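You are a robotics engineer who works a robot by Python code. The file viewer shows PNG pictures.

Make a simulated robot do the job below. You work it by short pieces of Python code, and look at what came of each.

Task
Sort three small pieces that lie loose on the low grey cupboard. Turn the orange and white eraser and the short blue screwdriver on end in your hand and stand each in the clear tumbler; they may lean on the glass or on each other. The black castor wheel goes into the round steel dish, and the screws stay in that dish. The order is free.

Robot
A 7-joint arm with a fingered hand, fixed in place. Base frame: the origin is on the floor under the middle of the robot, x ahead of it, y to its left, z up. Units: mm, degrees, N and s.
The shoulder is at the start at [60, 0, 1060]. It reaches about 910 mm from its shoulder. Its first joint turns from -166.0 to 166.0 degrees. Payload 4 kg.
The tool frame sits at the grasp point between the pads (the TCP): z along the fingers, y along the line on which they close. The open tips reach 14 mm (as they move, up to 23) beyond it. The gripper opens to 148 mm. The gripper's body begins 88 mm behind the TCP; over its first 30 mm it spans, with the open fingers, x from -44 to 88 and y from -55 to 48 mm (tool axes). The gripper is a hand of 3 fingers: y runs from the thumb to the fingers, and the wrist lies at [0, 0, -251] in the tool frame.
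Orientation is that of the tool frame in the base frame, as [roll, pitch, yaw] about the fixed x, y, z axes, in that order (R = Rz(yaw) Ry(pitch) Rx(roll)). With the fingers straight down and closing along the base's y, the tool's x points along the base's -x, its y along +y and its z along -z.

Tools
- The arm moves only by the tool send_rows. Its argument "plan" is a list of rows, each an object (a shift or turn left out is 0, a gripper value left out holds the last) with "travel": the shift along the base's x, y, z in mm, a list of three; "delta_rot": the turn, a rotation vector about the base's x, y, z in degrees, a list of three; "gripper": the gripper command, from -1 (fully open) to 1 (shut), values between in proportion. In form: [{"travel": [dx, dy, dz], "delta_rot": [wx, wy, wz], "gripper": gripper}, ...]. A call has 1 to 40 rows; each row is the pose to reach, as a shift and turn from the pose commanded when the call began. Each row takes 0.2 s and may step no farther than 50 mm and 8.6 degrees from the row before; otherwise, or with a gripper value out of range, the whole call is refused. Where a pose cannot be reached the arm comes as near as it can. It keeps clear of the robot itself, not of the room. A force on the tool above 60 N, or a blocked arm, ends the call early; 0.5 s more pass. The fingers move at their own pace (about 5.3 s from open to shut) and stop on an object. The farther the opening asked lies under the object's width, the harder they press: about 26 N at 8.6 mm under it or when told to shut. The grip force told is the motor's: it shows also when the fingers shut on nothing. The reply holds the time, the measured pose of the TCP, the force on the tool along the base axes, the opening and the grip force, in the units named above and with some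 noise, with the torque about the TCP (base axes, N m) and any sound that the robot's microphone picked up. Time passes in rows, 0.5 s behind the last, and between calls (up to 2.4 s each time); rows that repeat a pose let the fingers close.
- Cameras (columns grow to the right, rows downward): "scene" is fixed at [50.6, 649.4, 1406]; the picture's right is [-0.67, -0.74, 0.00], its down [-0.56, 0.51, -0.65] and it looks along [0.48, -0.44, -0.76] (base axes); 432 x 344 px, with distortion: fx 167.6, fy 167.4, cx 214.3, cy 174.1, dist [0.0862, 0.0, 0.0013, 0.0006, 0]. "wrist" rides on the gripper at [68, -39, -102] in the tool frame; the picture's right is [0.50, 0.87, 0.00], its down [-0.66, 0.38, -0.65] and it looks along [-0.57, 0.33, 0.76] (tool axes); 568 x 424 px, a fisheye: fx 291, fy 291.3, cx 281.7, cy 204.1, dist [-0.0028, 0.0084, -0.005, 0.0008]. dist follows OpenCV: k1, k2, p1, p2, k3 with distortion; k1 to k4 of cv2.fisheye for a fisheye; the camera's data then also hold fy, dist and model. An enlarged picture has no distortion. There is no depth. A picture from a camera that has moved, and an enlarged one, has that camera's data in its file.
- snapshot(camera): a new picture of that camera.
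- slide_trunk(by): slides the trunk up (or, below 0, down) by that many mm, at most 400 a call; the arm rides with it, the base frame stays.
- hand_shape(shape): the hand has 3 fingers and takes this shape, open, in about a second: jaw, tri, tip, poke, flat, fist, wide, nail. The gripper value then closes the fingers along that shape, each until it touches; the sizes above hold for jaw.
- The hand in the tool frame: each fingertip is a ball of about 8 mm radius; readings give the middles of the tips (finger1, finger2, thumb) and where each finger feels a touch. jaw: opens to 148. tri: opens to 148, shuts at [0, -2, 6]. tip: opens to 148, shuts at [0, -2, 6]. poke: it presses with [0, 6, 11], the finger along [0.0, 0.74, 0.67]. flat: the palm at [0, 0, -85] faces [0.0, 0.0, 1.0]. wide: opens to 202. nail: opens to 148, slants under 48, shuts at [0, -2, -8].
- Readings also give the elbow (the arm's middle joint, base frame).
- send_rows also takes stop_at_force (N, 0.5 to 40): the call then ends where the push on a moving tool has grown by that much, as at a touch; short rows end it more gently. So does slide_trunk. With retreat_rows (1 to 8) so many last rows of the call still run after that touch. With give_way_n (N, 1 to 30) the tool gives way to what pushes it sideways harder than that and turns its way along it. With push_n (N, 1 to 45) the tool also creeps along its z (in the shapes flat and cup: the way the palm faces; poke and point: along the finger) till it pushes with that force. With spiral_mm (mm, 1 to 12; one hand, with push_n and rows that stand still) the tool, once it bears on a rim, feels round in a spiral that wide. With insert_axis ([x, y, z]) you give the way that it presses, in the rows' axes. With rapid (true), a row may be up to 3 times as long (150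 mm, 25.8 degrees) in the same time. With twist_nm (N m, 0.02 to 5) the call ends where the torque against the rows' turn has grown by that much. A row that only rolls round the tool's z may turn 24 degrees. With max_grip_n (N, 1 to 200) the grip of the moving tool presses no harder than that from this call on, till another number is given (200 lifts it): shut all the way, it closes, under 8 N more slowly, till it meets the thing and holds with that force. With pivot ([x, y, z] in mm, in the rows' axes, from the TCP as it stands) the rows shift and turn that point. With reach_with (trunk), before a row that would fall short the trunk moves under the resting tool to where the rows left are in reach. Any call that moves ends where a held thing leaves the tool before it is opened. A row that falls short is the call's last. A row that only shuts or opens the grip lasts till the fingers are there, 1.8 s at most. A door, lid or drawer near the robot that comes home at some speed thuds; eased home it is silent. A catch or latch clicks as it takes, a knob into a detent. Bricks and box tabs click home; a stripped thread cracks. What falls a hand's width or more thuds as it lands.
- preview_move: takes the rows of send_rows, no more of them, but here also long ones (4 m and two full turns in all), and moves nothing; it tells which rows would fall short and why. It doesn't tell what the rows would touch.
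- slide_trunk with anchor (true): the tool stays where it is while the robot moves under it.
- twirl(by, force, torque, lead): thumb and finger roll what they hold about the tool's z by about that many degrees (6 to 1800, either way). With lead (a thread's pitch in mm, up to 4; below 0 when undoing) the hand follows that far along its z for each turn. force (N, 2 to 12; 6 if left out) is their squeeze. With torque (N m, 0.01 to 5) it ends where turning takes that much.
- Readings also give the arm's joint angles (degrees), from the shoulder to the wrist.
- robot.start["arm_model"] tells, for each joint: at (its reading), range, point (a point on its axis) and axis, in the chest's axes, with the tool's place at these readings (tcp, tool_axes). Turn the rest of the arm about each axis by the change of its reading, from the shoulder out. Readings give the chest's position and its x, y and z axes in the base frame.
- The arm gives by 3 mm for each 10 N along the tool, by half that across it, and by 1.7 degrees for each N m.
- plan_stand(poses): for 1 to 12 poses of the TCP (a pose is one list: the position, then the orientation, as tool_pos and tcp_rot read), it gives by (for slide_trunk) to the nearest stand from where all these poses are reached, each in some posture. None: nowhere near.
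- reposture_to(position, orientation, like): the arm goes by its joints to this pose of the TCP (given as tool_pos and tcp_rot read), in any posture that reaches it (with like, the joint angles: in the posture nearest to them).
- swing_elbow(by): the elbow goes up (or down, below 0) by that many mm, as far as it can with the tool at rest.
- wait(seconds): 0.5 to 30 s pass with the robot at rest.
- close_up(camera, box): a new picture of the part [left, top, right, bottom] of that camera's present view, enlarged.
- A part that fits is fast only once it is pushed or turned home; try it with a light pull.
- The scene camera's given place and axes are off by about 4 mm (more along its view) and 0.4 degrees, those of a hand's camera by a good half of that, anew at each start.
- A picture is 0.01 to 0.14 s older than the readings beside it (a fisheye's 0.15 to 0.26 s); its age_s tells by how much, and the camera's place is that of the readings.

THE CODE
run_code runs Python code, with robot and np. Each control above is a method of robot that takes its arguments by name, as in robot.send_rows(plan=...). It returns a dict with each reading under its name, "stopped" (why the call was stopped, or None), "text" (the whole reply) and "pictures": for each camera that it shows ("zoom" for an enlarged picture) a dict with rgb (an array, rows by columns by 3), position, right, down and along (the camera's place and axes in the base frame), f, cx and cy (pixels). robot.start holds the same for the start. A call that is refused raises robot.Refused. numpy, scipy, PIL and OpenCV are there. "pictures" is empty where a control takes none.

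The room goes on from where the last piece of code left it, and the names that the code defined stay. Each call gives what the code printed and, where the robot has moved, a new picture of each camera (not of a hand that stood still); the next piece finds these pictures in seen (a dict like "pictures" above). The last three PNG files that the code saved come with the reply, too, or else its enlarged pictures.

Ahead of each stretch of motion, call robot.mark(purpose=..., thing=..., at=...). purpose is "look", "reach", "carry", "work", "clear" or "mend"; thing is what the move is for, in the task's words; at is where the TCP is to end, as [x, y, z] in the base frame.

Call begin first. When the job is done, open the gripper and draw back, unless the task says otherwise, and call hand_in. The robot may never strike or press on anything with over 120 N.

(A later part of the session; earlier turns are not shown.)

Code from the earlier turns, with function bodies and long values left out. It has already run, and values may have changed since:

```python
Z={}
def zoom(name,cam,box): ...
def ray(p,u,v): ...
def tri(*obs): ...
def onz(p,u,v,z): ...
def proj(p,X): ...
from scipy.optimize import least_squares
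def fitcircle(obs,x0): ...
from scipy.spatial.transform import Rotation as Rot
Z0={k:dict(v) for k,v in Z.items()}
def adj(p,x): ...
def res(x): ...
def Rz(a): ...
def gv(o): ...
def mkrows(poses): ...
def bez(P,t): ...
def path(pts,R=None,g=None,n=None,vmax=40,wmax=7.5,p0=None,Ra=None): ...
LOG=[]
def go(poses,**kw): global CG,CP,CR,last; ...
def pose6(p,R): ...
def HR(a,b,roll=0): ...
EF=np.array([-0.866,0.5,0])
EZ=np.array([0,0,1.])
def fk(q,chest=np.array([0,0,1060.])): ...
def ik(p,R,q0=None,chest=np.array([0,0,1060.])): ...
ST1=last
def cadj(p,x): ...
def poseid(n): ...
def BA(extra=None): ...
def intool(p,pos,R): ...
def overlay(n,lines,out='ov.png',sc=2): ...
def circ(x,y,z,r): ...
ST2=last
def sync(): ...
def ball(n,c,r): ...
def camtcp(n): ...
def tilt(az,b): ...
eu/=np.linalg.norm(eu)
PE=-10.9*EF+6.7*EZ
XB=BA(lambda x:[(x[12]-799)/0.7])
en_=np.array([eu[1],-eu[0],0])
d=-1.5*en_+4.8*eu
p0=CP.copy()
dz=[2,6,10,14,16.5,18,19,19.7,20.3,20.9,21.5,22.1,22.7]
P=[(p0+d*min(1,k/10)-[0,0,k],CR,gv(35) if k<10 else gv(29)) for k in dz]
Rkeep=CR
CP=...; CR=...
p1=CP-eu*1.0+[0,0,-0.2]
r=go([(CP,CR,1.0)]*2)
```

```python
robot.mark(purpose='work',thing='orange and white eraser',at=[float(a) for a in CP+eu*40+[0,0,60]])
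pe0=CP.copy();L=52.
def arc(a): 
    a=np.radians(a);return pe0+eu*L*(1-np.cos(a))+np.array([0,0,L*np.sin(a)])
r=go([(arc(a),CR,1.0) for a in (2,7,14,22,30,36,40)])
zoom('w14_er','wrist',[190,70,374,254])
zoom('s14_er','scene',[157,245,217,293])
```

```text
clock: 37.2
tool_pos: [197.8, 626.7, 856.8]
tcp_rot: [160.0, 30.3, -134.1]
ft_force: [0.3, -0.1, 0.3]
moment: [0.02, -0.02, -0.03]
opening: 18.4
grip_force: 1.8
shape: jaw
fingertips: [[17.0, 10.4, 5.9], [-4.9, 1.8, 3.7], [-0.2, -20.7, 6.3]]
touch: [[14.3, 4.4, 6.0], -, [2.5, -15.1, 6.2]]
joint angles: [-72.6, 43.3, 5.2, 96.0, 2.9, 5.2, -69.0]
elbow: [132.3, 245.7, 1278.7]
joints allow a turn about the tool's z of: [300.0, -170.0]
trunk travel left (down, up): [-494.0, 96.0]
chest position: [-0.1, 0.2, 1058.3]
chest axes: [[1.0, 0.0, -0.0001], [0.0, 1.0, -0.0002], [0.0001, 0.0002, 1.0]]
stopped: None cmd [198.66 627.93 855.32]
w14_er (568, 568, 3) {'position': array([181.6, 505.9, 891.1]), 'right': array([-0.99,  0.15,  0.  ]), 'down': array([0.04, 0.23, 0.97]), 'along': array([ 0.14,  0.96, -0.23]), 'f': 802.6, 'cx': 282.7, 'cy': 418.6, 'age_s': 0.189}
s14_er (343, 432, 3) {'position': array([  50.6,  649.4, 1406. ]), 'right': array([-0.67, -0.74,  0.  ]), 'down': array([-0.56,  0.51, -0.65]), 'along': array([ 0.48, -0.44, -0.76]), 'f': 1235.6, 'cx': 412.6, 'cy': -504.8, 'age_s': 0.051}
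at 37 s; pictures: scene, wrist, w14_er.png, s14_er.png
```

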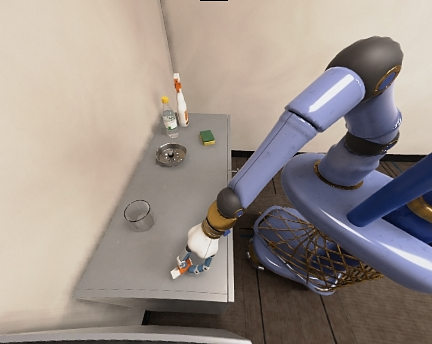

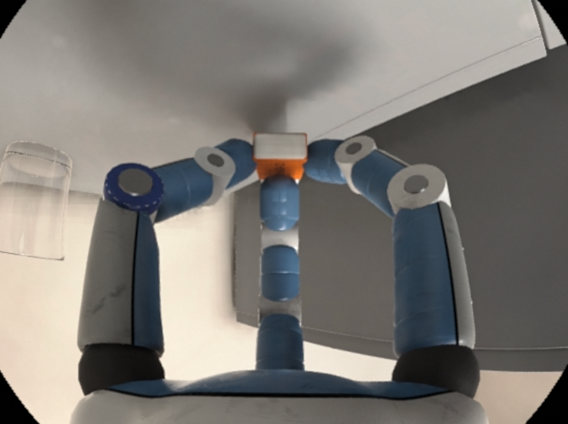

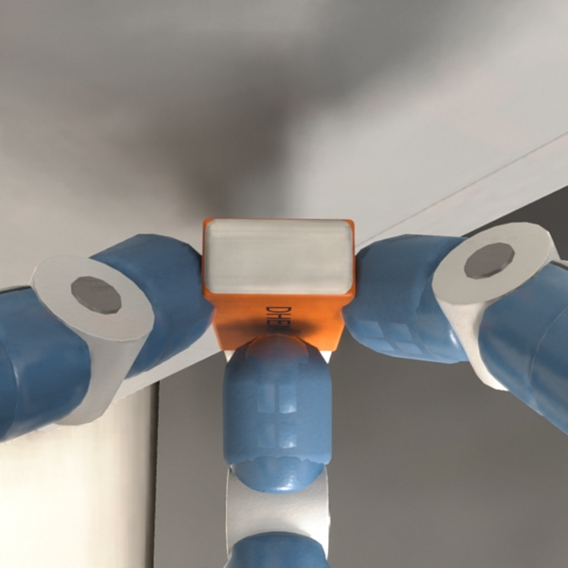

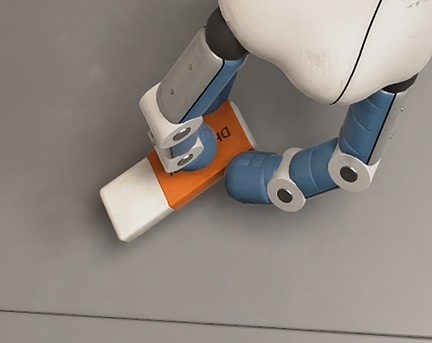

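```python
r=go([(arc(a),CR,1.0) for a in (42,46,50,52)],max_grip_n=1)
zoom('w15_er','wrist',[190,70,374,254])
zoom('s15_er','scene',[157,245,217,293])
```

```text
clock: 38.2
tool_pos: [199.5, 634.5, 862.9]
tcp_rot: [160.0, 30.3, -134.1]
ft_force: [-0.4, -0.1, 0.0]
moment: [-0.01, 0.03, 0.0]
opening: 17.7
grip_force: 1.1
shape: jaw
fingertips: [[17.0, 10.4, 5.9], [-5.8, 2.5, 6.4], [-0.2, -20.7, 6.3]]
touch: [[13.5, 5.1, 6.7], -, [2.3, -14.8, 5.8]]
joint angles: [-72.8, 43.4, 5.0, 94.1, 2.9, 7.0, -68.8]
elbow: [133.9, 246.5, 1275.3]
joints allow a turn about the tool's z of: [300.0, -170.0]
trunk travel left (down, up): [-494.0, 96.0]
chest position: [-0.2, 0.2, 1058.3]
chest axes: [[1.0, 0.0, 0.0], [0.0, 1.0, -0.0002], [0.0, 0.0002, 1.0]]
stopped: None cmd [199.84 635.66 862.88]
w15_er (568, 568, 3) {'position': array([183.6, 511.8, 897.3]), 'right': array([-0.99,  0.15,  0.  ]), 'down': array([0.04, 0.23, 0.97]), 'along': array([ 0.14,  0.96, -0.23]), 'f': 802.6, 'cx': 282.7, 'cy': 418.6, 'age_s': 0.176}
s15_er (343, 432, 3) {'position': array([  50.6,  649.4, 1406. ]), 'right': array([-0.67, -0.74,  0.  ]), 'down': array([-0.56,  0.51, -0.65]), 'along': array([ 0.48, -0.44, -0.76]), 'f': 1235.6, 'cx': 412.6, 'cy': -504.8, 'age_s': 0.038}
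at 38 s; pictures: scene, wrist, w15_er.png, s15_er.png
```

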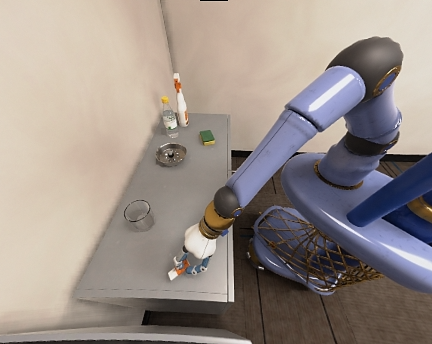

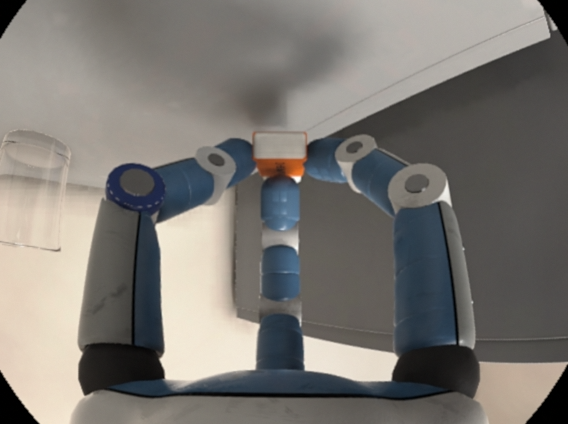

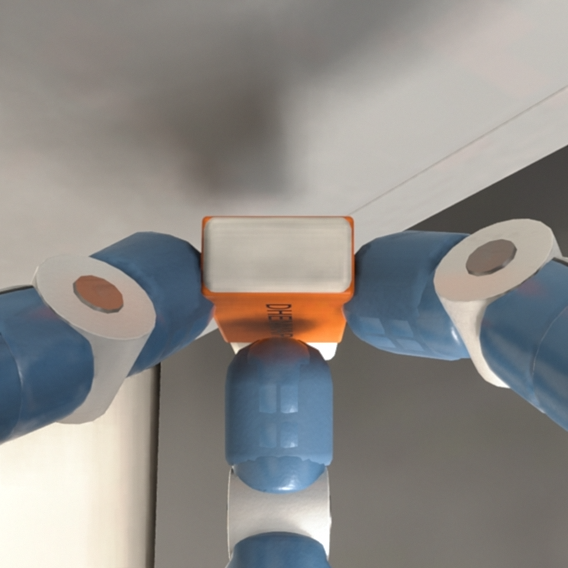

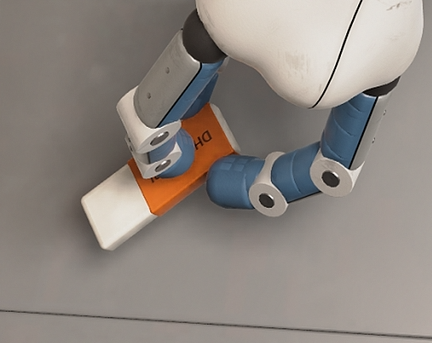

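```python
def fix():
    for k in list(Z):
        if k not in Z0:
            Z0[k]=dict(Z[k]);Z[k]=adj(Z0[k],XB[:6]) if k[0]=='s' else cadj(Z0[k],XB[6:12])
fix()
def erR(x): return Rot.from_euler('ZYX',x[3:6],degrees=True)
def fit_er(obs,x0):
    def f(x):
        R=erR(x);return np.concatenate([(proj(n,x[:3]+R.apply(m))-uv)*(1 if n[0]=='s' else .6) for n,m,uv in obs])
    s=least_squares(f,x0);print('pose',s.x,'rms',np.sqrt(np.mean(s.fun**2)).round(2));return s.x
A0,B0,A1,B1,A2,B2=[0,-10.9,0],[0,10.9,0],[37.7,-10.9,0],[37.7,10.9,0],[59.3,-10.3,-.3],[59.3,10.3,-.3]
A0b,B0b=[0,-10.9,-12],[0,10.9,-12]
x13=fit_er([('w13_er',A0,(174,198)),('w13_er',B0,(380,197)),('w13_er',A0b,(176,101)),('w13_er',B0b,(379,99)),('w13_er',A1,(200,301)),('w13_er',B1,(356,303)),('s13_er',A0,(226,101)),('s13_er',B0,(250,146)),('s13_er',A1,(149,152)),('s13_er',B1,(173,201)),('s13_er',A2,(104,183)),('s13_er',B2,(126,232))],[197,602,811,81,0,0])
x14=fit_er([('w14_er',A0,(202,294)),('w14_er',B0,(355,295)),('w14_er',A0b,(204,218)),('w14_er',B0b,(353,219)),('w14_er',A1,(221,350)),('w14_er',B1,(336,351)),('s14_er',A0,(229,100)),('s14_er',B0,(254,150)),('s14_er',A1,(146,156)),('s14_er',B1,(171,207)),('s14_er',A2,(99,189)),('s14_er',B2,(122,240))],[199,614,846,81,7,0])
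x15=fit_er([('w15_er',A0,(201,293)),('w15_er',B0,(355,293)),('w15_er',A0b,(203,216)),('w15_er',B0b,(353,216)),('w15_er',A1,(222,342)),('w15_er',B1,(337,343)),('s15_er',B0,(237,148)),('s15_er',A1,(128,161)),('s15_er',B1,(153,213)),('s15_er',A2,(81,198)),('s15_er',B2,(104,250))],[200,622,853,81,10,0])
for x,r_ in ((x13,LOG[-3]),(x14,LOG[-2]),(x15,LOG[-1])):
    Rm=Rot.from_euler('xyz',r_['tcp_rot'],degrees=True)
    print(r_['touch'],[erR(x).inv().apply(Rm.apply(r_['touch'][i])+r_['tool_pos']-x[:3]) for i in (0,2)])
for x,o in ((x13,(('w13_er',443,212),('s13_er',244,178))),(x14,(('w14_er',402,298),('s14_er',247,177))),(x15,(('w15_er',403,294),('s15_er',229,183)))):
    f=tri(*o);print('ball',erR(x).inv().apply(f[0]-x[:3]),f)
```

```text
pose [197.27 601.97 812.3   81.49  -0.02  -0.12] rms 1.25
pose [198.31 615.45 847.91  81.33   6.06  -0.33] rms 1.6
pose [201.12 621.95 853.6   82.87   7.98   0.55] rms 1.62
[[13.9, 5.4, 6.4], [-0.8, 6.0, 12.9], [3.2, -14.1, 5.7]] [array([ 8.41, 12.56, -1.99]), array([ 7.58, -9.68, -1.83])]
[[14.3, 4.4, 6.0], None, [2.5, -15.1, 6.2]] [array([ 6.43, 13.2 , -1.15]), array([ 6.97, -9.59, -1.19])]
[[13.5, 5.1, 6.7], None, [2.3, -14.8, 5.8]] [array([ 9.15, 14.45, -0.31]), array([ 7.79, -8.35,  0.22])]
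ball [ 8.33 19.77 -1.94] (array([178.95, 613.13, 810.33]), [0.6, 0.6])
ball [ 7.05 19.06 -1.57] (array([180.51, 625.08, 845.5 ]), [0.3, 0.3])
ball [ 7.96 19.71 -2.07] (array([182.49, 631.97, 850.64]), [0.4, 0.4])
at 38 s; pictures: none, as the robot has not moved
```

```python
def ppath(pts,R,g,PEv,**kw):
    # path of the pinch point; gives poses of the TCP
    P=path(pts,R,g,p0=CP+CR.apply(PEv),**kw);return [(p-R_.apply(PEv),R_,g_) for p,R_,g_ in P]
print(CP+CR.apply(PE))
AZ=60.5;U=np.array([np.cos(np.radians(AZ)),np.sin(np.radians(AZ)),0])
P=ppath([[255,570,868],[318,520,849.5]],HR(AZ,-14),1.0,PE,n=13)
t=robot.preview_move(plan=mkrows(P))['text'];print(len(P),t);assert 'every row' in t
print(ik(P[-1][0],P[-1][1],last['joint angles']))
robot.mark(purpose='work',thing='orange and white eraser',at=[336,553,859])
r=go(P)
zoom('w16_er','wrist',[190,50,374,234])
zoom('s16_er','scene',[160,190,230,246])
```

```text
[199.11 630.84 851.05]
13 every row is in reach
fingertips at the last pose, as now bent (base frame): [[304.0, 528.0, 850.0], [326.0, 533.0, 847.0], [334.0, 511.0, 850.0]]
(array([-63.54,  71.06,  -1.  ,  32.17,   1.57,  90.77, -57.57]), np.float64(0.0006556731320431668))
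clock: 41.2
tool_pos: [325.4, 530.1, 850.8]
tcp_rot: [-173.0, -12.1, -150.5]
ft_force: [0.3, 0.6, -0.3]
moment: [-0.03, -0.01, -0.01]
opening: 18.0
grip_force: 0.8
shape: jaw
fingertips: [[17.0, 10.4, 5.9], [-5.8, 2.5, 6.4], [-0.2, -20.7, 6.3]]
touch: [[13.9, 4.6, 5.5], -, [3.1, -15.5, 5.9]]
joint angles: [-63.9, 70.4, -2.8, 33.4, 3.3, 90.1, -58.1]
elbow: [204.3, 295.4, 1138.0]
joints allow a turn about the tool's z of: [240.0, -120.0]
trunk travel left (down, up): [-494.0, 96.0]
chest position: [-0.1, 0.4, 1058.3]
chest axes: [[1.0, 0.0, -0.0001], [0.0, 1.0, -0.0004], [0.0001, 0.0004, 1.0]]
stopped: None cmd [324.01 530.62 853.36]
w16_er (568, 568, 3) {'position': array([300.5, 484.3, 969.2]), 'right': array([-0.87,  0.49,  0.  ]), 'down': array([0.44, 0.78, 0.45]), 'along': array([ 0.22,  0.39, -0.89]), 'f': 781.9, 'cx': 282.7, 'cy': 479.8, 'age_s': 0.187}
s16_er (343, 432, 3) {'position': array([  50.6,  649.4, 1406. ]), 'right': array([-0.67, -0.74,  0.  ]), 'down': array([-0.56,  0.51, -0.65]), 'along': array([ 0.48, -0.44, -0.76]), 'f': 1042.4, 'cx': 334.5, 'cy': -97.5, 'age_s': 0.049}
at 41 s; pictures: scene, wrist, w16_er.png, s16_er.png
```

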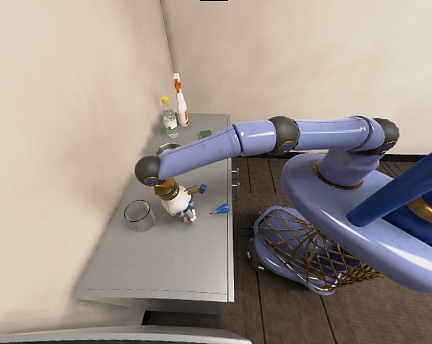

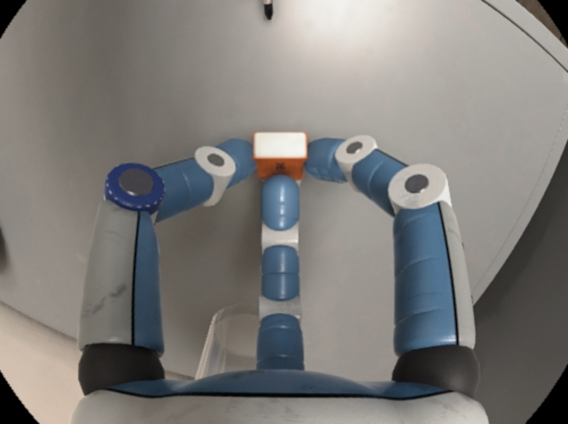

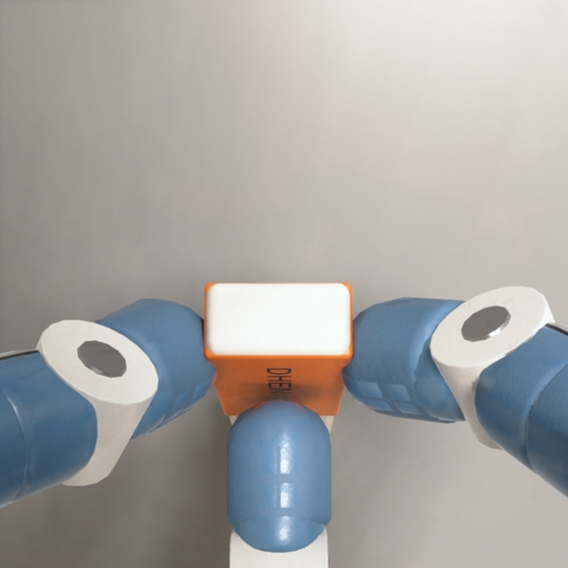

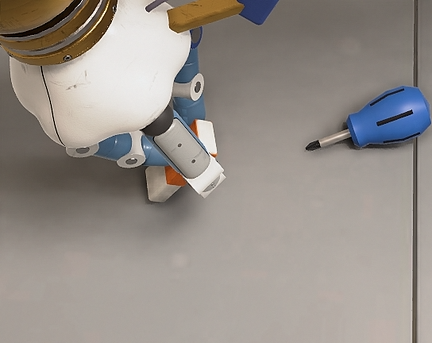

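```python
zoom('s16_b','scene',[176,204,206,228])
fix()
print(camtcp('w16_er')[0],camtcp('w15_er')[0],camtcp('w13_er')[0])
# carry the eraser pose along with the camera
def camT(n):
    p=Z[n];return np.array(p['position']),Rot.from_matrix(np.array([p['right'],p['down'],p['along']]).T)
c1,R1=camT('w15_er');c2,R2=camT('w16_er');dR=R2*R1.inv()
x16=np.r_[c2+dR.apply(x15[:3]-c1),(dR*erR(x15)).as_euler('ZYX',degrees=True)];print(x16)
def erbox(x):
    R=erR(x);L=[]
    for z in(0,-12): L.append(x[:3]+R.apply([[-1.3,-10.9,z],[59.6,-10.9,z],[59.6,10.9,z],[-1.3,10.9,z],[-1.3,-10.9,z]]))
    for a in(-1.3,37.7,59.6): L.append(x[:3]+R.apply([[a,-10.9,0],[a,10.9,0],[a,10.9,-12],[a,-10.9,-12],[a,-10.9,0]]))
    return L
print(erbox(x16)[-1])
overlay('s16_b',erbox(x16))
```

```text
s16_b (343, 432, 3) {'position': array([  50.6,  649.4, 1406. ]), 'right': array([-0.67, -0.74,  0.  ]), 'down': array([-0.56,  0.51, -0.65]), 'along': array([ 0.48, -0.44, -0.76]), 'f': 2420.7, 'cx': 550.3, 'cy': -428.7, 'age_s': 0.049}
[325.61 528.57 851.73] [201.97 632.98 860.3 ] [198.38 613.25 819.57]
[320.3  517.51 855.82  63.25  57.73   2.58]
[[344.16 540.65 805.16]
 [325.09 551.19 805.69]
 [320.04 542.39 799.29]
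 [339.12 531.84 798.76]
 [344.16 540.65 805.16]]
at 41 s; pictures: s16_b.png, ov.png
```

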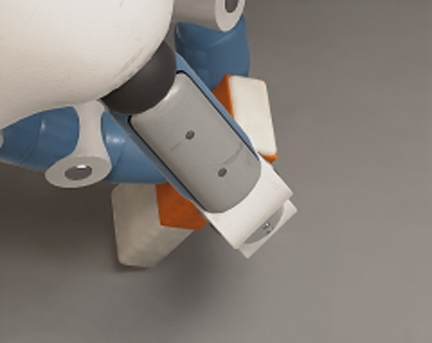

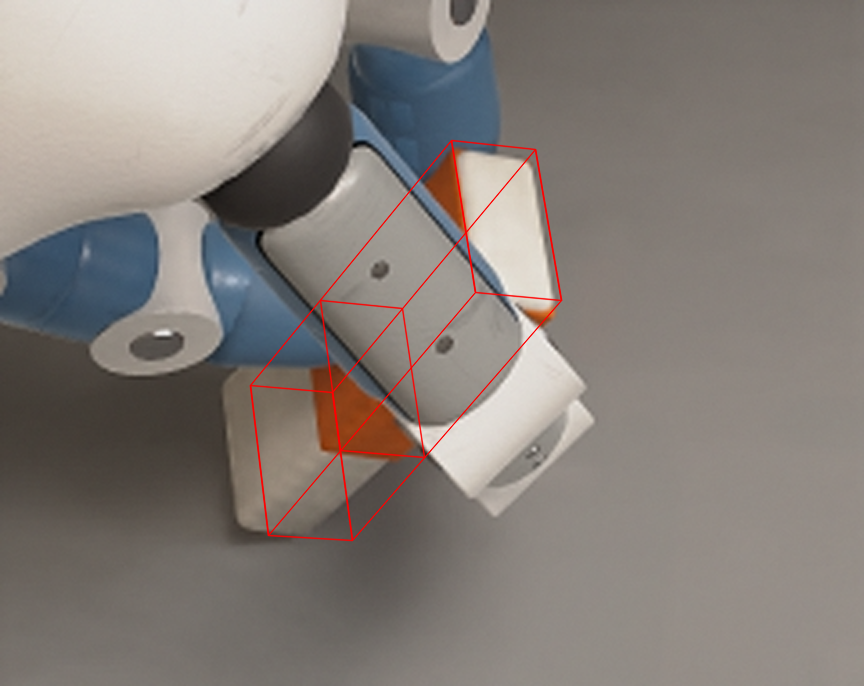

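```python
ZV=np.array([0,0,1.])
pin0=CP+CR.apply(PE);a0=64.4;F=pin0+50.5*(np.cos(np.radians(a0))*U-np.sin(np.radians(a0))*ZV)
al=[65,67,70.5,75,80,85,90,94.5,97.5,99,99.4,99.4,99.4]
be=[-13.8,-13.2,-12.2,-11,-9.6,-8,-6,-3.5,-0.5,2.8,5.8,8,9]
fd=[.6,1.0,1.4,1.7,2.0,2.2,2.4,2.5,2.6,2.75,2.9,3.0,3.1]
P=[]
for a,b,f in zip(al,be,fd):
    p=F+50.5*(-np.cos(np.radians(a))*U+np.sin(np.radians(a))*ZV)-f*ZV;R=HR(AZ,b);P.append((p-R.apply(PE),R,1.0))
t=robot.preview_move(plan=mkrows(P))['text'];assert 'every row' in t
r=go(P)
zoom('w17_er','wrist',[200,60,364,224])
zoom('s17_er','scene',[160,198,210,238])
```

```text
clock: 44.3
tool_pos: [337.9, 552.5, 858.4]
tcp_rot: [175.3, 8.0, -149.9]
ft_force: [-0.9, 0.0, -0.5]
moment: [-0.02, 0.04, -0.03]
opening: 18.0
grip_force: 0.9
shape: jaw
fingertips: [[17.0, 10.4, 5.9], [-5.8, 2.5, 6.4], [-0.2, -20.7, 6.3]]
touch: [[13.2, 5.2, 6.3], -, [3.0, -14.6, 6.3]]
joint angles: [-66.2, 50.8, -4.7, 70.8, 4.3, 49.4, -59.4]
elbow: [177.8, 256.8, 1243.8]
joints allow a turn about the tool's z of: [260.0, -140.0]
trunk travel left (down, up): [-494.0, 96.0]
chest position: [-0.1, 0.3, 1058.0]
chest axes: [[1.0, 0.0, -0.0001], [0.0, 1.0, -0.0003], [0.0001, 0.0003, 1.0]]
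stopped: None cmd [337.59 554.63 859.  ]
w17_er (568, 568, 3) {'position': array([294. , 471.6, 945. ]), 'right': array([-0.87,  0.49,  0.  ]), 'down': array([0.32, 0.56, 0.77]), 'along': array([ 0.38,  0.67, -0.64]), 'f': 896.6, 'cx': 282.6, 'cy': 501.7, 'age_s': 0.182}
s17_er (343, 432, 3) {'position': array([  50.6,  649.4, 1406. ]), 'right': array([-0.67, -0.74,  0.  ]), 'down': array([-0.56,  0.51, -0.65]), 'along': array([ 0.48, -0.44, -0.76]), 'f': 1458.9, 'cx': 468.3, 'cy': -206.2, 'age_s': 0.044}
at 44 s; pictures: scene, wrist, w17_er.png, s17_er.png
```

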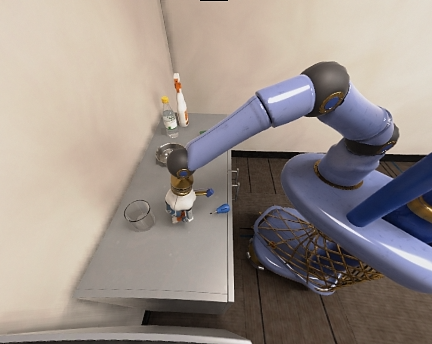

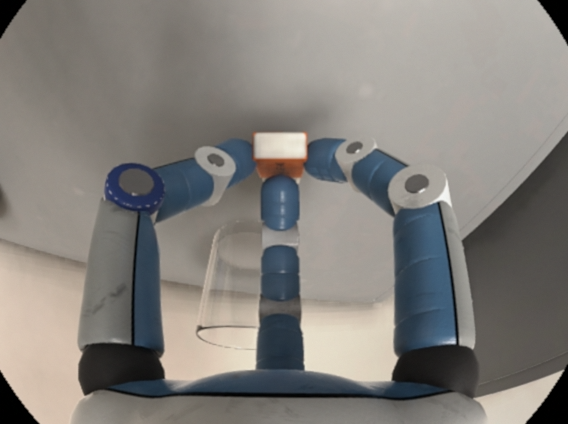

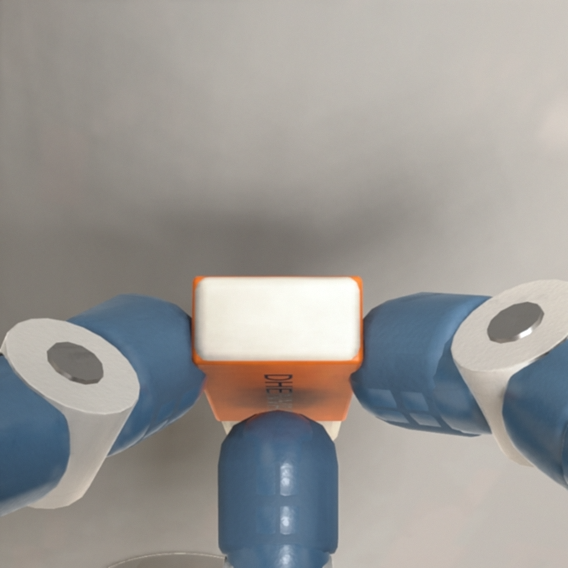

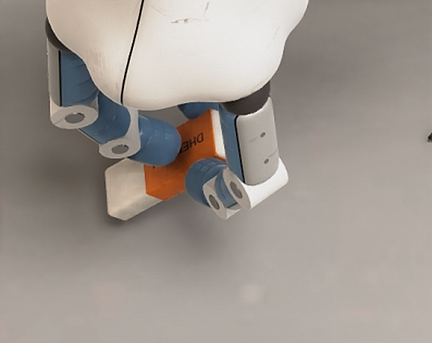

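```python
zoom('s17_b','scene',[168,206,198,230])
fix()
def rz(n,m,uv): 
    p,q=Z0[n],Z0[m];return ((uv[0]-p['cx'])/p['f']*q['f']+q['cx'],(uv[1]-p['cy'])/p['f']*q['f']+q['cy'])
w17=[('w17_er',A0,(192,365)),('w17_er',B0,(365,367)),('w17_er',A0b,(194,276)),('w17_er',B0b,(362,277)),('w17_er',A1,(215,421)),('w17_er',B1,(346,422))]
x17=fit_er(w17+[('s17_er',A0,(210,113)),('s17_er',B1,(146,193)),('s17_er',A2,(105,168)),('s17_er',B2,(108,214)),('s17_er',[37.7,10.9,-12],(167,201)),('s17_er',[59,10.3,-11.5],(125,219))],[330,540,857,61,33,0])
w16=[('w16_er',A0,(204,359)),('w16_er',B0,(354,359)),('w16_er',A0b,(205,282)),('w16_er',B0b,(352,282)),('w16_er',A1,(223,415)),('w16_er',B1,(338,416))]
x16=fit_er(w16+[('s16_b',A0,(226,75)),('s16_b',B1,(160,224)),('s16_b',A2,(111,190)),('s16_b',B2,(119,263)),('s16_b',[37.7,10.9,-12],(199,230)),('s16_b',[59,10.3,-11.5],(153,267)),('s16_b',B0b,(278,156))],[320,517,857,61,55,0])
print(erbox(x16)[-1]);print(erbox(x17)[-1])
overlay('s17_b',erbox(x17),out='ov.png');overlay('s16_b',erbox(x16),out='ov2.png')
```

```text
s17_b (343, 432, 3) {'position': array([  50.6,  649.4, 1406. ]), 'right': array([-0.67, -0.74,  0.  ]), 'down': array([-0.56,  0.51, -0.65]), 'along': array([ 0.48, -0.44, -0.76]), 'f': 2420.7, 'cx': 663.4, 'cy': -456.8, 'age_s': 0.044}
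pose [333.77 540.68 856.73  61.2   34.42   1.  ] rms 2.0
pose [320.15 517.46 854.96  61.57  53.     1.53] rms 1.52
[[346.69 543.61 807.19]
 [327.75 554.39 807.54]
 [322.91 546.12 800.32]
 [341.85 535.34 799.97]
 [346.69 543.61 807.19]]
[[366.96 578.42 822.88]
 [347.96 589.11 823.2 ]
 [344.51 583.26 813.3 ]
 [363.51 572.58 812.99]
 [366.96 578.42 822.88]]
at 44 s; pictures: s17_b.png, ov.png, ov2.png
```

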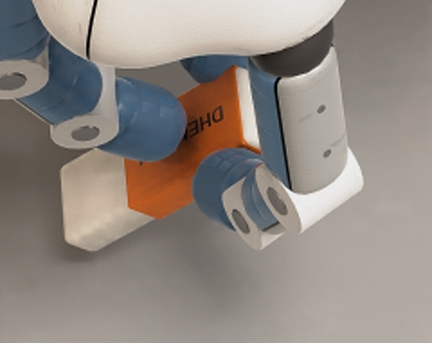

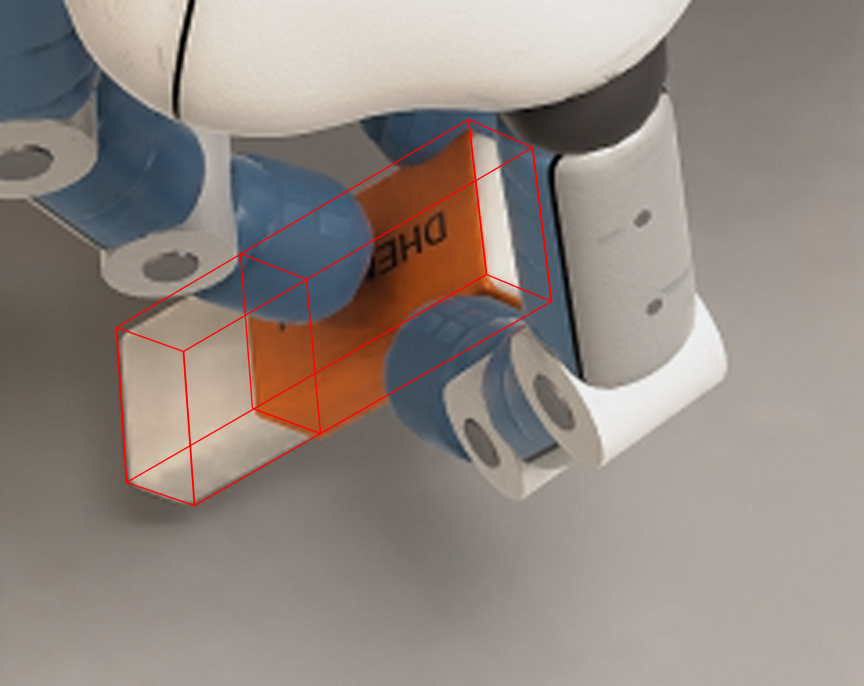

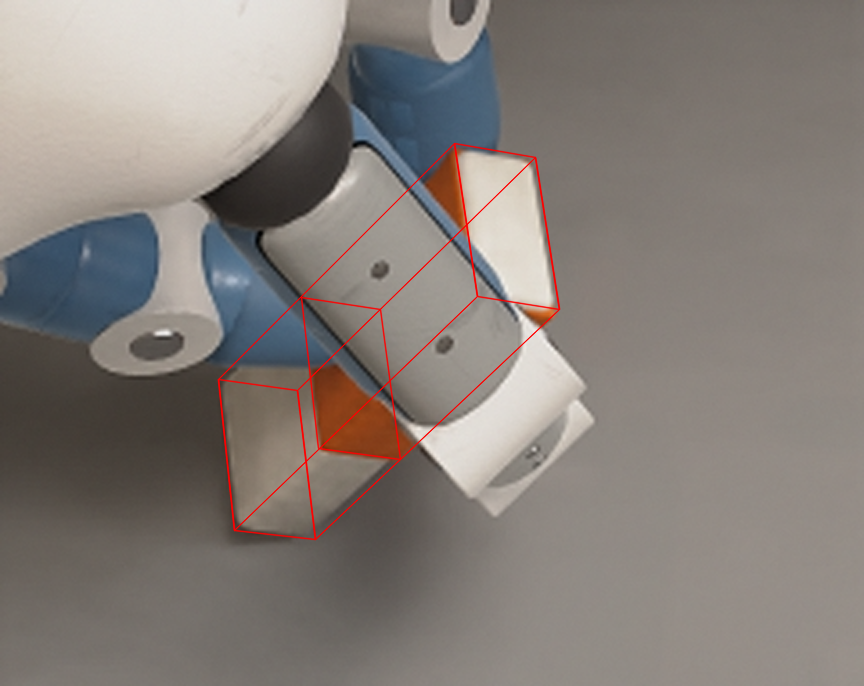

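```python
AZ=63.;U=np.array([np.cos(np.radians(AZ)),np.sin(np.radians(AZ)),0])
pA=np.array([267,485,849.6])
P=ppath([[300,515,866],pA-4*U+[0,0,12],pA-1.5*U+[0,0,3.5]],HR(AZ,-24),1.0,PE,n=11)
R=P[-1][1]
P+=[(pA+(-1.5*U+3.5*ZV)*k-R.apply(PE),R,1.0) for k in (.66,.33,0,0,0)]
t=robot.preview_move(plan=mkrows(P))['text'];print(len(P),t);assert 'every row' in t
robot.mark(purpose='mend',thing='orange and white eraser',at=[float(a) for a in P[-1][0]])
r=go(P)
zoom('w18_er','wrist',[200,60,364,224])
zoom('s18_er','scene',[180,200,220,232])
```

```text
16 every row is in reach
fingertips at the last pose, as now bent (base frame): [[253.0, 493.0, 849.0], [274.0, 498.0, 844.0], [283.0, 477.0, 849.0]]
clock: 47.6
tool_pos: [272.0, 494.7, 851.9]
tcp_rot: [-167.5, -20.5, -149.3]
ft_force: [-0.4, 0.6, 1.8]
mean force: [-0.37, 0.24, 1.59]
moment: [0.0, 0.02, -0.03]
opening: 18.3
grip_force: 1.2
shape: jaw
fingertips: [[17.3, 10.9, 5.9], [-5.8, 2.5, 6.4], [-0.2, -20.7, 6.3]]
touch: [[15.1, 5.6, 5.6], [-2.8, 5.5, 13.8], [3.1, -14.1, 6.1]]
joint angles: [-67.1, 66.7, -2.5, 43.5, 3.3, 93.7, -57.8]
elbow: [191.1, 300.1, 1157.5]
joints allow a turn about the tool's z of: [240.0, -120.0]
trunk travel left (down, up): [-494.0, 96.0]
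chest position: [-0.2, 0.1, 1058.1]
chest axes: [[1.0, 0.0, 0.0], [0.0, 1.0, -0.0001], [0.0, 0.0001, 1.0]]
stopped: None cmd [272.76 496.3  851.29]
w18_er (568, 568, 3) {'position': array([259.9, 469.2, 976.2]), 'right': array([-0.89,  0.45, -0.  ]), 'down': array([0.43, 0.85, 0.29]), 'along': array([ 0.13,  0.26, -0.96]), 'f': 896.6, 'cx': 282.6, 'cy': 501.7, 'age_s': 0.177}
s18_er (343, 432, 3) {'position': array([  50.6,  649.4, 1406. ]), 'right': array([-0.67, -0.74,  0.  ]), 'down': array([-0.56,  0.51, -0.65]), 'along': array([ 0.48, -0.44, -0.76]), 'f': 1819.8, 'cx': 370.0, 'cy': -279.7, 'age_s': 0.039}
at 48 s; pictures: scene, wrist, w18_er.png, s18_er.png
```

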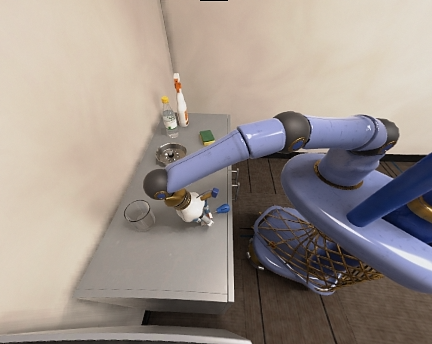

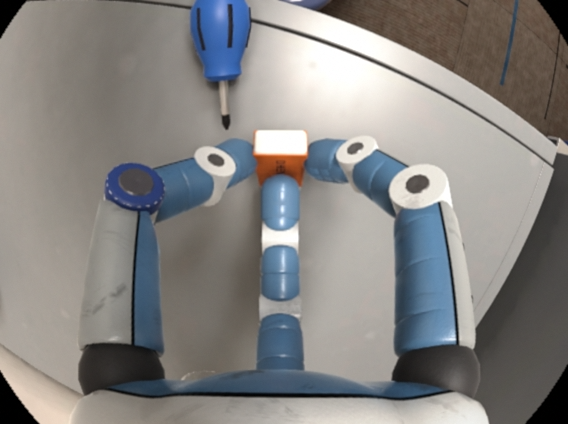

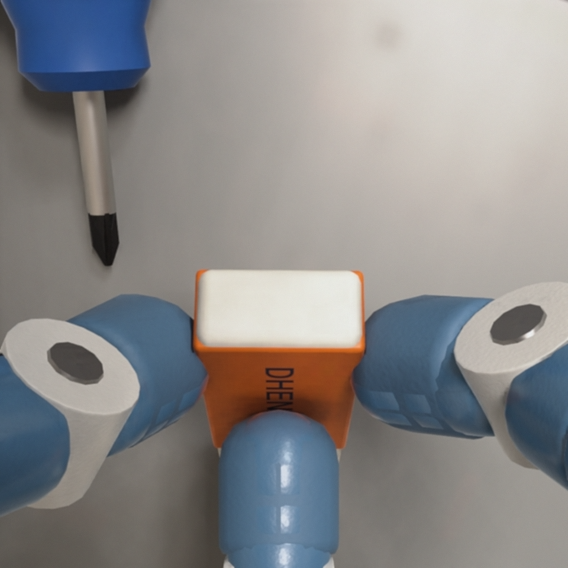

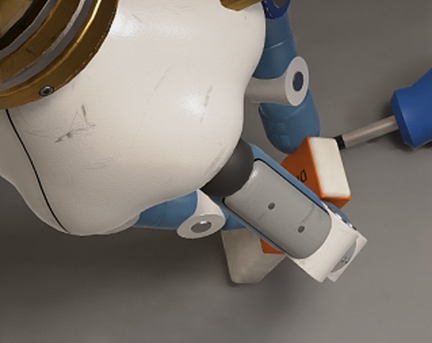

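```python
zoom('s18_b','scene',[192,206,222,230]);zoom('w18_sd','wrist',[160,0,290,135])
fix()
w18=[('w18_er',A0,(194,350)),('w18_er',B0,(366,352)),('w18_er',A0b,(196,270)),('w18_er',B0b,(363,271)),('w18_er',A1,(214,447)),('w18_er',B1,(346,448))]
x18=fit_er(w18+[('s18_er',A0,(307,137)),('s18_er',B1,(262,252)),('s18_er',B2,(231,281)),('s18_er',[59,10.3,-11.5],(256,283)),('s18_er',B0b,(351,200))],[270,485,857,63,55,0])
print(erbox(x18)[-1],camtcp('w18_er')[0])
# ball centre in the camera frame, from picture 15
c1,R1=camT('w15_er');b=R1.inv().apply(tri(('w15_er',403,294),('s15_er',229,183))[0]-c1)
for n,x in(('w15_er',x15),('w16_er',x16),('w17_er',x17),('w18_er',x18)):
    c,R=camT(n);B=c+R.apply(b);print(n,B,erR(x).inv().apply(B-x[:3]))
overlay('s18_b',erbox(x18))
```

```text
s18_b (343, 432, 3) {'position': array([  50.6,  649.4, 1406. ]), 'right': array([-0.67, -0.74,  0.  ]), 'down': array([-0.56,  0.51, -0.65]), 'along': array([ 0.48, -0.44, -0.76]), 'f': 2427.9, 'cx': 321.2, 'cy': -459.7, 'age_s': 0.039}
w18_sd (568, 568, 3) {'position': array([259.9, 469.2, 976.2]), 'right': array([-0.89,  0.45, -0.  ]), 'down': array([0.43, 0.85, 0.29]), 'along': array([ 0.13,  0.26, -0.96]), 'f': 847.6, 'cx': 499.8, 'cy': 772.6, 'age_s': 0.177}
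pose [268.01 483.63 859.27  62.51  57.65  -0.28] rms 2.5
[[292.42 506.93 808.95]
 [273.04 516.92 808.9 ]
 [268.42 507.9  802.48]
 [287.8  497.91 802.53]
 [292.42 506.93 808.95]] [273.82 495.56 851.7 ]
w15_er [182.49 631.97 850.64] [ 7.96 19.71 -2.07]
w16_er [304.1  529.32 848.46] [ 6.88 19.71 -2.21]
w17_er [319.34 555.   850.02] [ 8.41 19.5  -2.7 ]
w18_er [252.12 494.98 850.13] [ 9.19 19.35 -2.49]
at 48 s; pictures: s18_b.png, w18_sd.png, ov.png
```

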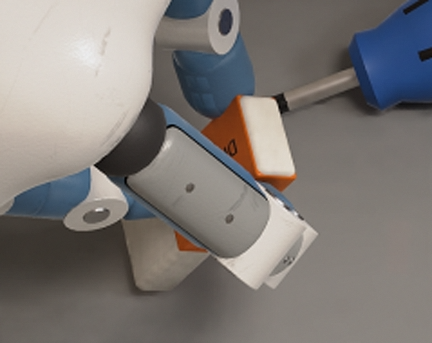

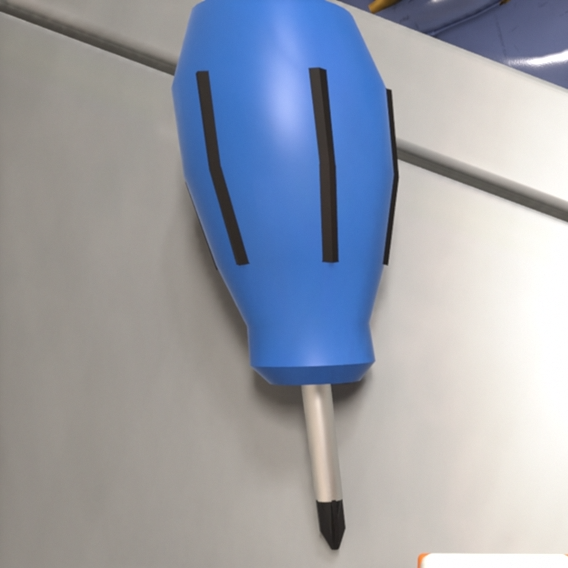

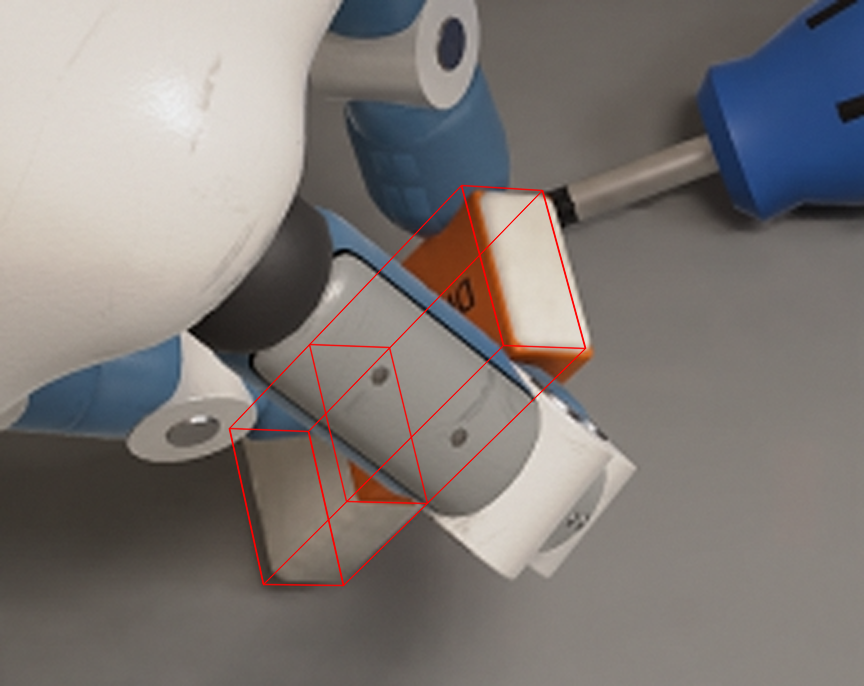

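```python
pin0=CP+CR.apply(PE)
P=[]
for s_,h,b in [(2.5,-.2,-24),(8,0,-24),(15,.4,-23),(22,.9,-21.3),(26,1.0,-19.8),(27.5,.8,-19)]:
    R=HR(AZ,b);P.append((pin0+s_*U+h*ZV-R.apply(PE),R,1.0))
t=robot.preview_move(plan=mkrows(P))['text'];assert 'every row' in t
robot.mark(purpose='work',thing='orange and white eraser',at=[float(a) for a in P[-1][0]])
r=go(P)
zoom('w19_er','wrist',[200,60,364,224])
zoom('s19_er','scene',[175,200,215,232])
```

```text
clock: 49.3
tool_pos: [285.0, 517.4, 852.1]
tcp_rot: [-170.2, -16.3, -148.4]
ft_force: [0.0, 0.4, 0.8]
moment: [-0.01, -0.01, 0.02]
opening: 18.3
grip_force: 1.0
shape: jaw
fingertips: [[17.3, 10.9, 5.9], [-5.8, 2.5, 6.4], [-0.2, -20.7, 6.3]]
touch: [[13.6, 5.4, 5.4], -, [2.5, -14.2, 5.5]]
joint angles: [-66.9, 68.3, -2.4, 38.6, 3.0, 92.1, -57.8]
elbow: [189.7, 298.4, 1149.9]
joints allow a turn about the tool's z of: [240.0, -120.0]
trunk travel left (down, up): [-494.0, 96.0]
chest position: [-0.1, 0.3, 1058.0]
chest axes: [[1.0, 0.0, -0.0001], [0.0, 1.0, -0.0003], [0.0001, 0.0003, 1.0]]
stopped: None cmd [285.15 520.63 853.19]
w19_er (568, 568, 3) {'position': array([268.3, 482.3, 973.8]), 'right': array([-0.89,  0.45, -0.  ]), 'down': array([0.42, 0.83, 0.37]), 'along': array([ 0.17,  0.33, -0.93]), 'f': 896.6, 'cx': 282.6, 'cy': 501.7, 'age_s': 0.167}
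s19_er (343, 432, 3) {'position': array([  50.6,  649.4, 1406. ]), 'right': array([-0.67, -0.74,  0.  ]), 'down': array([-0.56,  0.51, -0.65]), 'along': array([ 0.48, -0.44, -0.76]), 'f': 1822.7, 'cx': 424.5, 'cy': -280.4, 'age_s': 0.029}
at 49 s; pictures: scene, wrist, w19_er.png, s19_er.png
```

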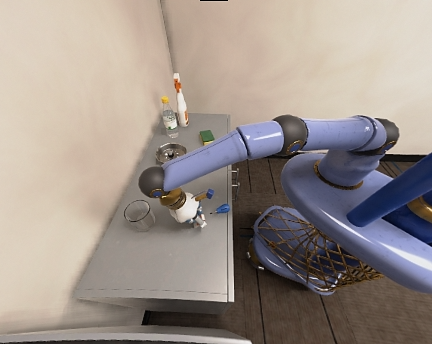

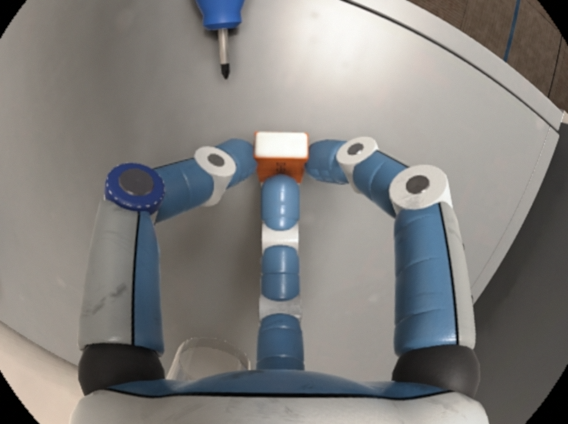

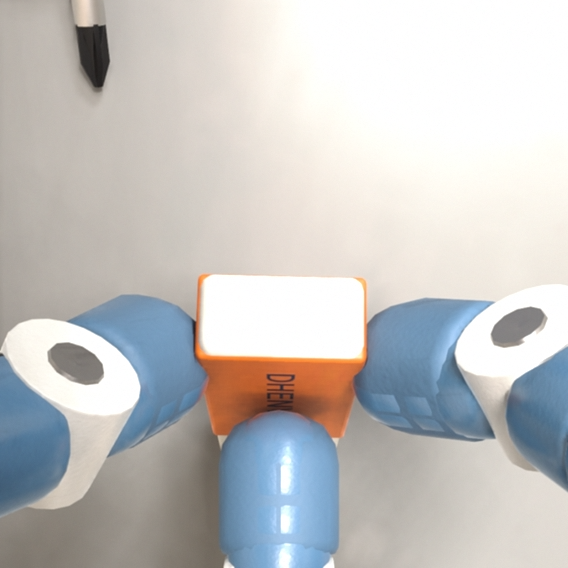

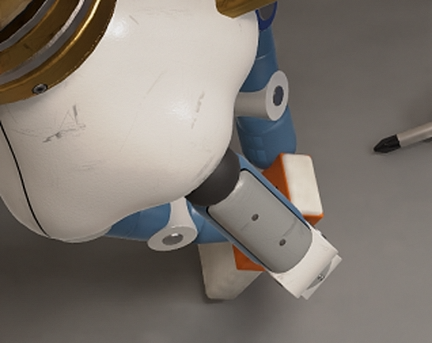

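```python
zoom('w19_f','wrist',[300,100,480,280])
fix()
def joint(n,uv,st,er_,off):
    Rm=Rot.from_euler('xyz',st['tcp_rot'],degrees=True);T=intool(Z[n],st['tool_pos'],Rm)
    if n[0]=='w': T['position']=np.array([67.6,-38.7,-101.6])+(Rm.inv().apply(Z[n]['position']-Z0[n]['position']))
    nn=np.cross(er_,EZ);c,d=ray(T,*uv)
    if c@nn<0: nn=-nn
    X=c+d*(off-c@nn)/(d@nn);return np.array([X@er_,X[2]])
byclock={r_['clock']:r_ for r_ in LOG};print(list(byclock))
E1=np.array([.866,.5,0])
print('f2 shut',[joint('s17_er',uv,byclock[44.3],EF,o) for uv,o in(((158,143),0),((120,149),9.5),((74,118),11))])
print('f2 o37',[joint('s2_hand',uv,ST2,EF,o) for uv,o in(((152,209),0),((122,195),9.5),((99,153),11))])
print('f2 o48',[joint('s1_hand',uv,ST1,EF,o) for uv,o in(((125,239),0),((107,230),9.5),((93,199),11))])
print('f1 o37',[joint('w2_ca',uv,ST2,E1,o) for uv,o in(((440,137),0),((545,104),9.5))])
print('f1 pinch',[joint('w19_er',uv,last,E1,o) for uv,o in(((418,365),0),((519,327),9.5))])
```

```text
w19_f (568, 568, 3) {'position': array([268.3, 482.3, 973.8]), 'right': array([-0.89,  0.45, -0.  ]), 'down': array([0.42, 0.83, 0.37]), 'along': array([ 0.17,  0.33, -0.93]), 'f': 715.0, 'cx': -45.2, 'cy': 330.4, 'age_s': 0.167}
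[4.6, 7.7, 9.0, 11.0, 13.5, 15.7, 16.7, 18.2, 20.0, 22.9, 25.9, 31.2, 33.4, 34.5, 35.3, 37.2, 38.2, 41.2, 44.3, 47.6, 49.3]
f2 shut [array([8.58, 2.02]), array([ 24.03, -14.32]), array([ 40.4 , -45.06])]
f2 o37 [array([28.04,  4.48]), array([ 43.83, -14.72]), array([ 55.09, -47.5 ])]
f2 o48 [array([33.59,  5.68]), array([ 47.62, -11.96]), array([ 57.53, -46.47])]
f1 o37 [array([26.18,  3.17]), array([ 40.5, -15.6])]
f1 pinch [array([21.31,  2.74]), array([ 35.79, -14.12])]
at 49 s; pictures: w19_f.png
```

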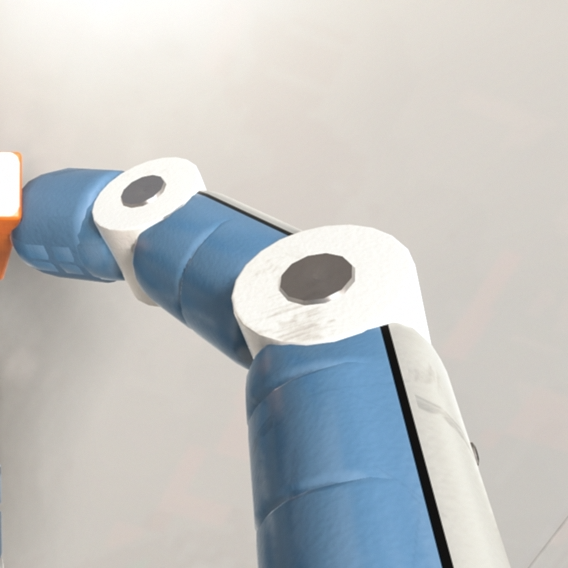

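```python
TC=np.array([430.4,657.0,0]);RIMZ=892.0;RIMR=39.0;BOT=810.0
ET=np.array([0,-1.,0])
def fpts(rs):
    out=[]
    for e,r in zip((E1,EF,ET),rs):
        J=[(r+1.5,6,9.3),(r+16.5,-13,9.3),(36.5+.66*r,-45,10.5),(38,-95,11)]
        for a,b in zip(J[:-1],J[1:]):
            for t in np.linspace(0,1,14):
                q=np.array(a)*(1-t)+np.array(b)*t;out.append(np.r_[e*q[0]+EZ*q[1],q[2]])
    return np.array(out)
def clear(p,R,rs):
    f=fpts(rs);X=R.apply(f[:,:3])+p;rr=np.hypot(X[:,0]-TC[0],X[:,1]-TC[1]);dz=X[:,2]-RIMZ
    d=np.where(dz>0,np.hypot(rr-RIMR,dz),abs(rr-(RIMR+dz*.055)))-1.3-f[:,3]
    return d.reshape(3,-1).min(1)
AZ=60.6;U=np.array([np.cos(np.radians(AZ)),np.sin(np.radians(AZ)),0])
for lean,u0 in ((13,26),(16,27),(20,28),(24,29)):
    R=HR(AZ-180,-(52.5-lean))
    for h in (10,13,16,19,22,25):
        pin=TC+u0*U+(RIMZ+h)*ZV;p=pin-R.apply(PE);l=np.radians(lean)
        print(lean,h,clear(p,R,(20.5,6,20.5)),clear(p,R,(23,23,23)),'foot far edge u,z',round(u0+10*np.cos(l)-51*np.sin(l),1),round(pin[2]-51*np.cos(l)-10*np.sin(l)-BOT,1),'top far edge',round(u0+10*np.cos(l)+10*np.sin(l),1))
```

```text
13 10 [2.14 2.03 2.14] [  1.84 -10.18   1.84] foot far edge u,z 24.3 40.1 top far edge 38.0
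13 13 [4.73 4.8  4.73] [ 4.63 -7.65  4.63] foot far edge u,z 24.3 43.1 top far edge 38.0
13 16 [7.44 7.64 7.44] [ 7.5  -5.01  7.5 ] foot far edge u,z 24.3 46.1 top far edge 38.0
13 19 [10.24 10.49 10.24] [10.4  -2.38 10.4 ] foot far edge u,z 24.3 49.1 top far edge 38.0
13 22 [13.08 13.29 13.08] [13.32  0.29 13.32] foot far edge u,z 24.3 52.1 top far edge 38.0
13 25 [15.96 16.14 15.96] [16.26  2.92 16.26] foot far edge u,z 24.3 55.1 top far edge 38.0
16 10 [1.71 5.35 1.71] [ 1.49 -7.06  1.49] foot far edge u,z 22.6 40.2 top far edge 39.4
16 13 [4.38 8.13 4.38] [ 4.35 -4.52  4.35] foot far edge u,z 22.6 43.2 top far edge 39.4
16 16 [ 7.15 10.92  7.15] [ 7.25 -1.97  7.25] foot far edge u,z 22.6 46.2 top far edge 39.4
16 19 [ 9.99 13.67  9.99] [10.18  0.66 10.18] foot far edge u,z 22.6 49.2 top far edge 39.4
16 22 [12.86 16.47 12.86] [13.13  3.18 13.13] foot far edge u,z 22.6 52.2 top far edge 39.4
16 25 [15.77 19.22 15.77] [16.09  5.79 16.09] foot far edge u,z 22.6 55.2 top far edge 39.4
20 10 [1.32 9.72 1.32] [ 1.18 -2.99  1.18] foot far edge u,z 20.0 40.7 top far edge 40.8
20 13 [ 4.06 12.39  4.06] [ 4.08 -0.59  4.08] foot far edge u,z 20.0 43.7 top far edge 40.8
20 16 [ 6.89 15.09  6.89] [7.02 1.87 7.02] foot far edge u,z 20.0 46.7 top far edge 40.8
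20 19 [ 9.77 17.77  9.77] [9.98 4.39 9.98] foot far edge u,z 20.0 49.7 top far edge 40.8
20 22 [12.67 19.14 12.67] [12.94  6.8  12.94] foot far edge u,z 20.0 52.7 top far edge 40.8
20 25 [15.6  20.54 15.6 ] [15.92  9.27 15.92] foot far edge u,z 20.0 55.7 top far edge 40.8
24 10 [ 0.98 13.99  0.98] [0.91 0.95 0.91] foot far edge u,z 17.4 41.3 top far edge 42.2
24 13 [ 3.79 16.34  3.79] [3.86 3.24 3.86] foot far edge u,z 17.4 44.3 top far edge 42.2
24 16 [ 6.66 17.04  6.66] [6.82 5.57 6.82] foot far edge u,z 17.4 47.3 top far edge 42.2
24 19 [ 9.57 18.03  9.57] [9.8  7.94 9.8 ] foot far edge u,z 17.4 50.3 top far edge 42.2
24 22 [12.51 19.3  12.51] [12.78 10.28 12.78] foot far edge u,z 17.4 53.3 top far edge 42.2
24 25 [15.46 20.8  15.46] [15.77 12.6  15.77] foot far edge u,z 17.4 56.3 top far edge 42.2
at 49 s; pictures: none, as the robot has not moved
```

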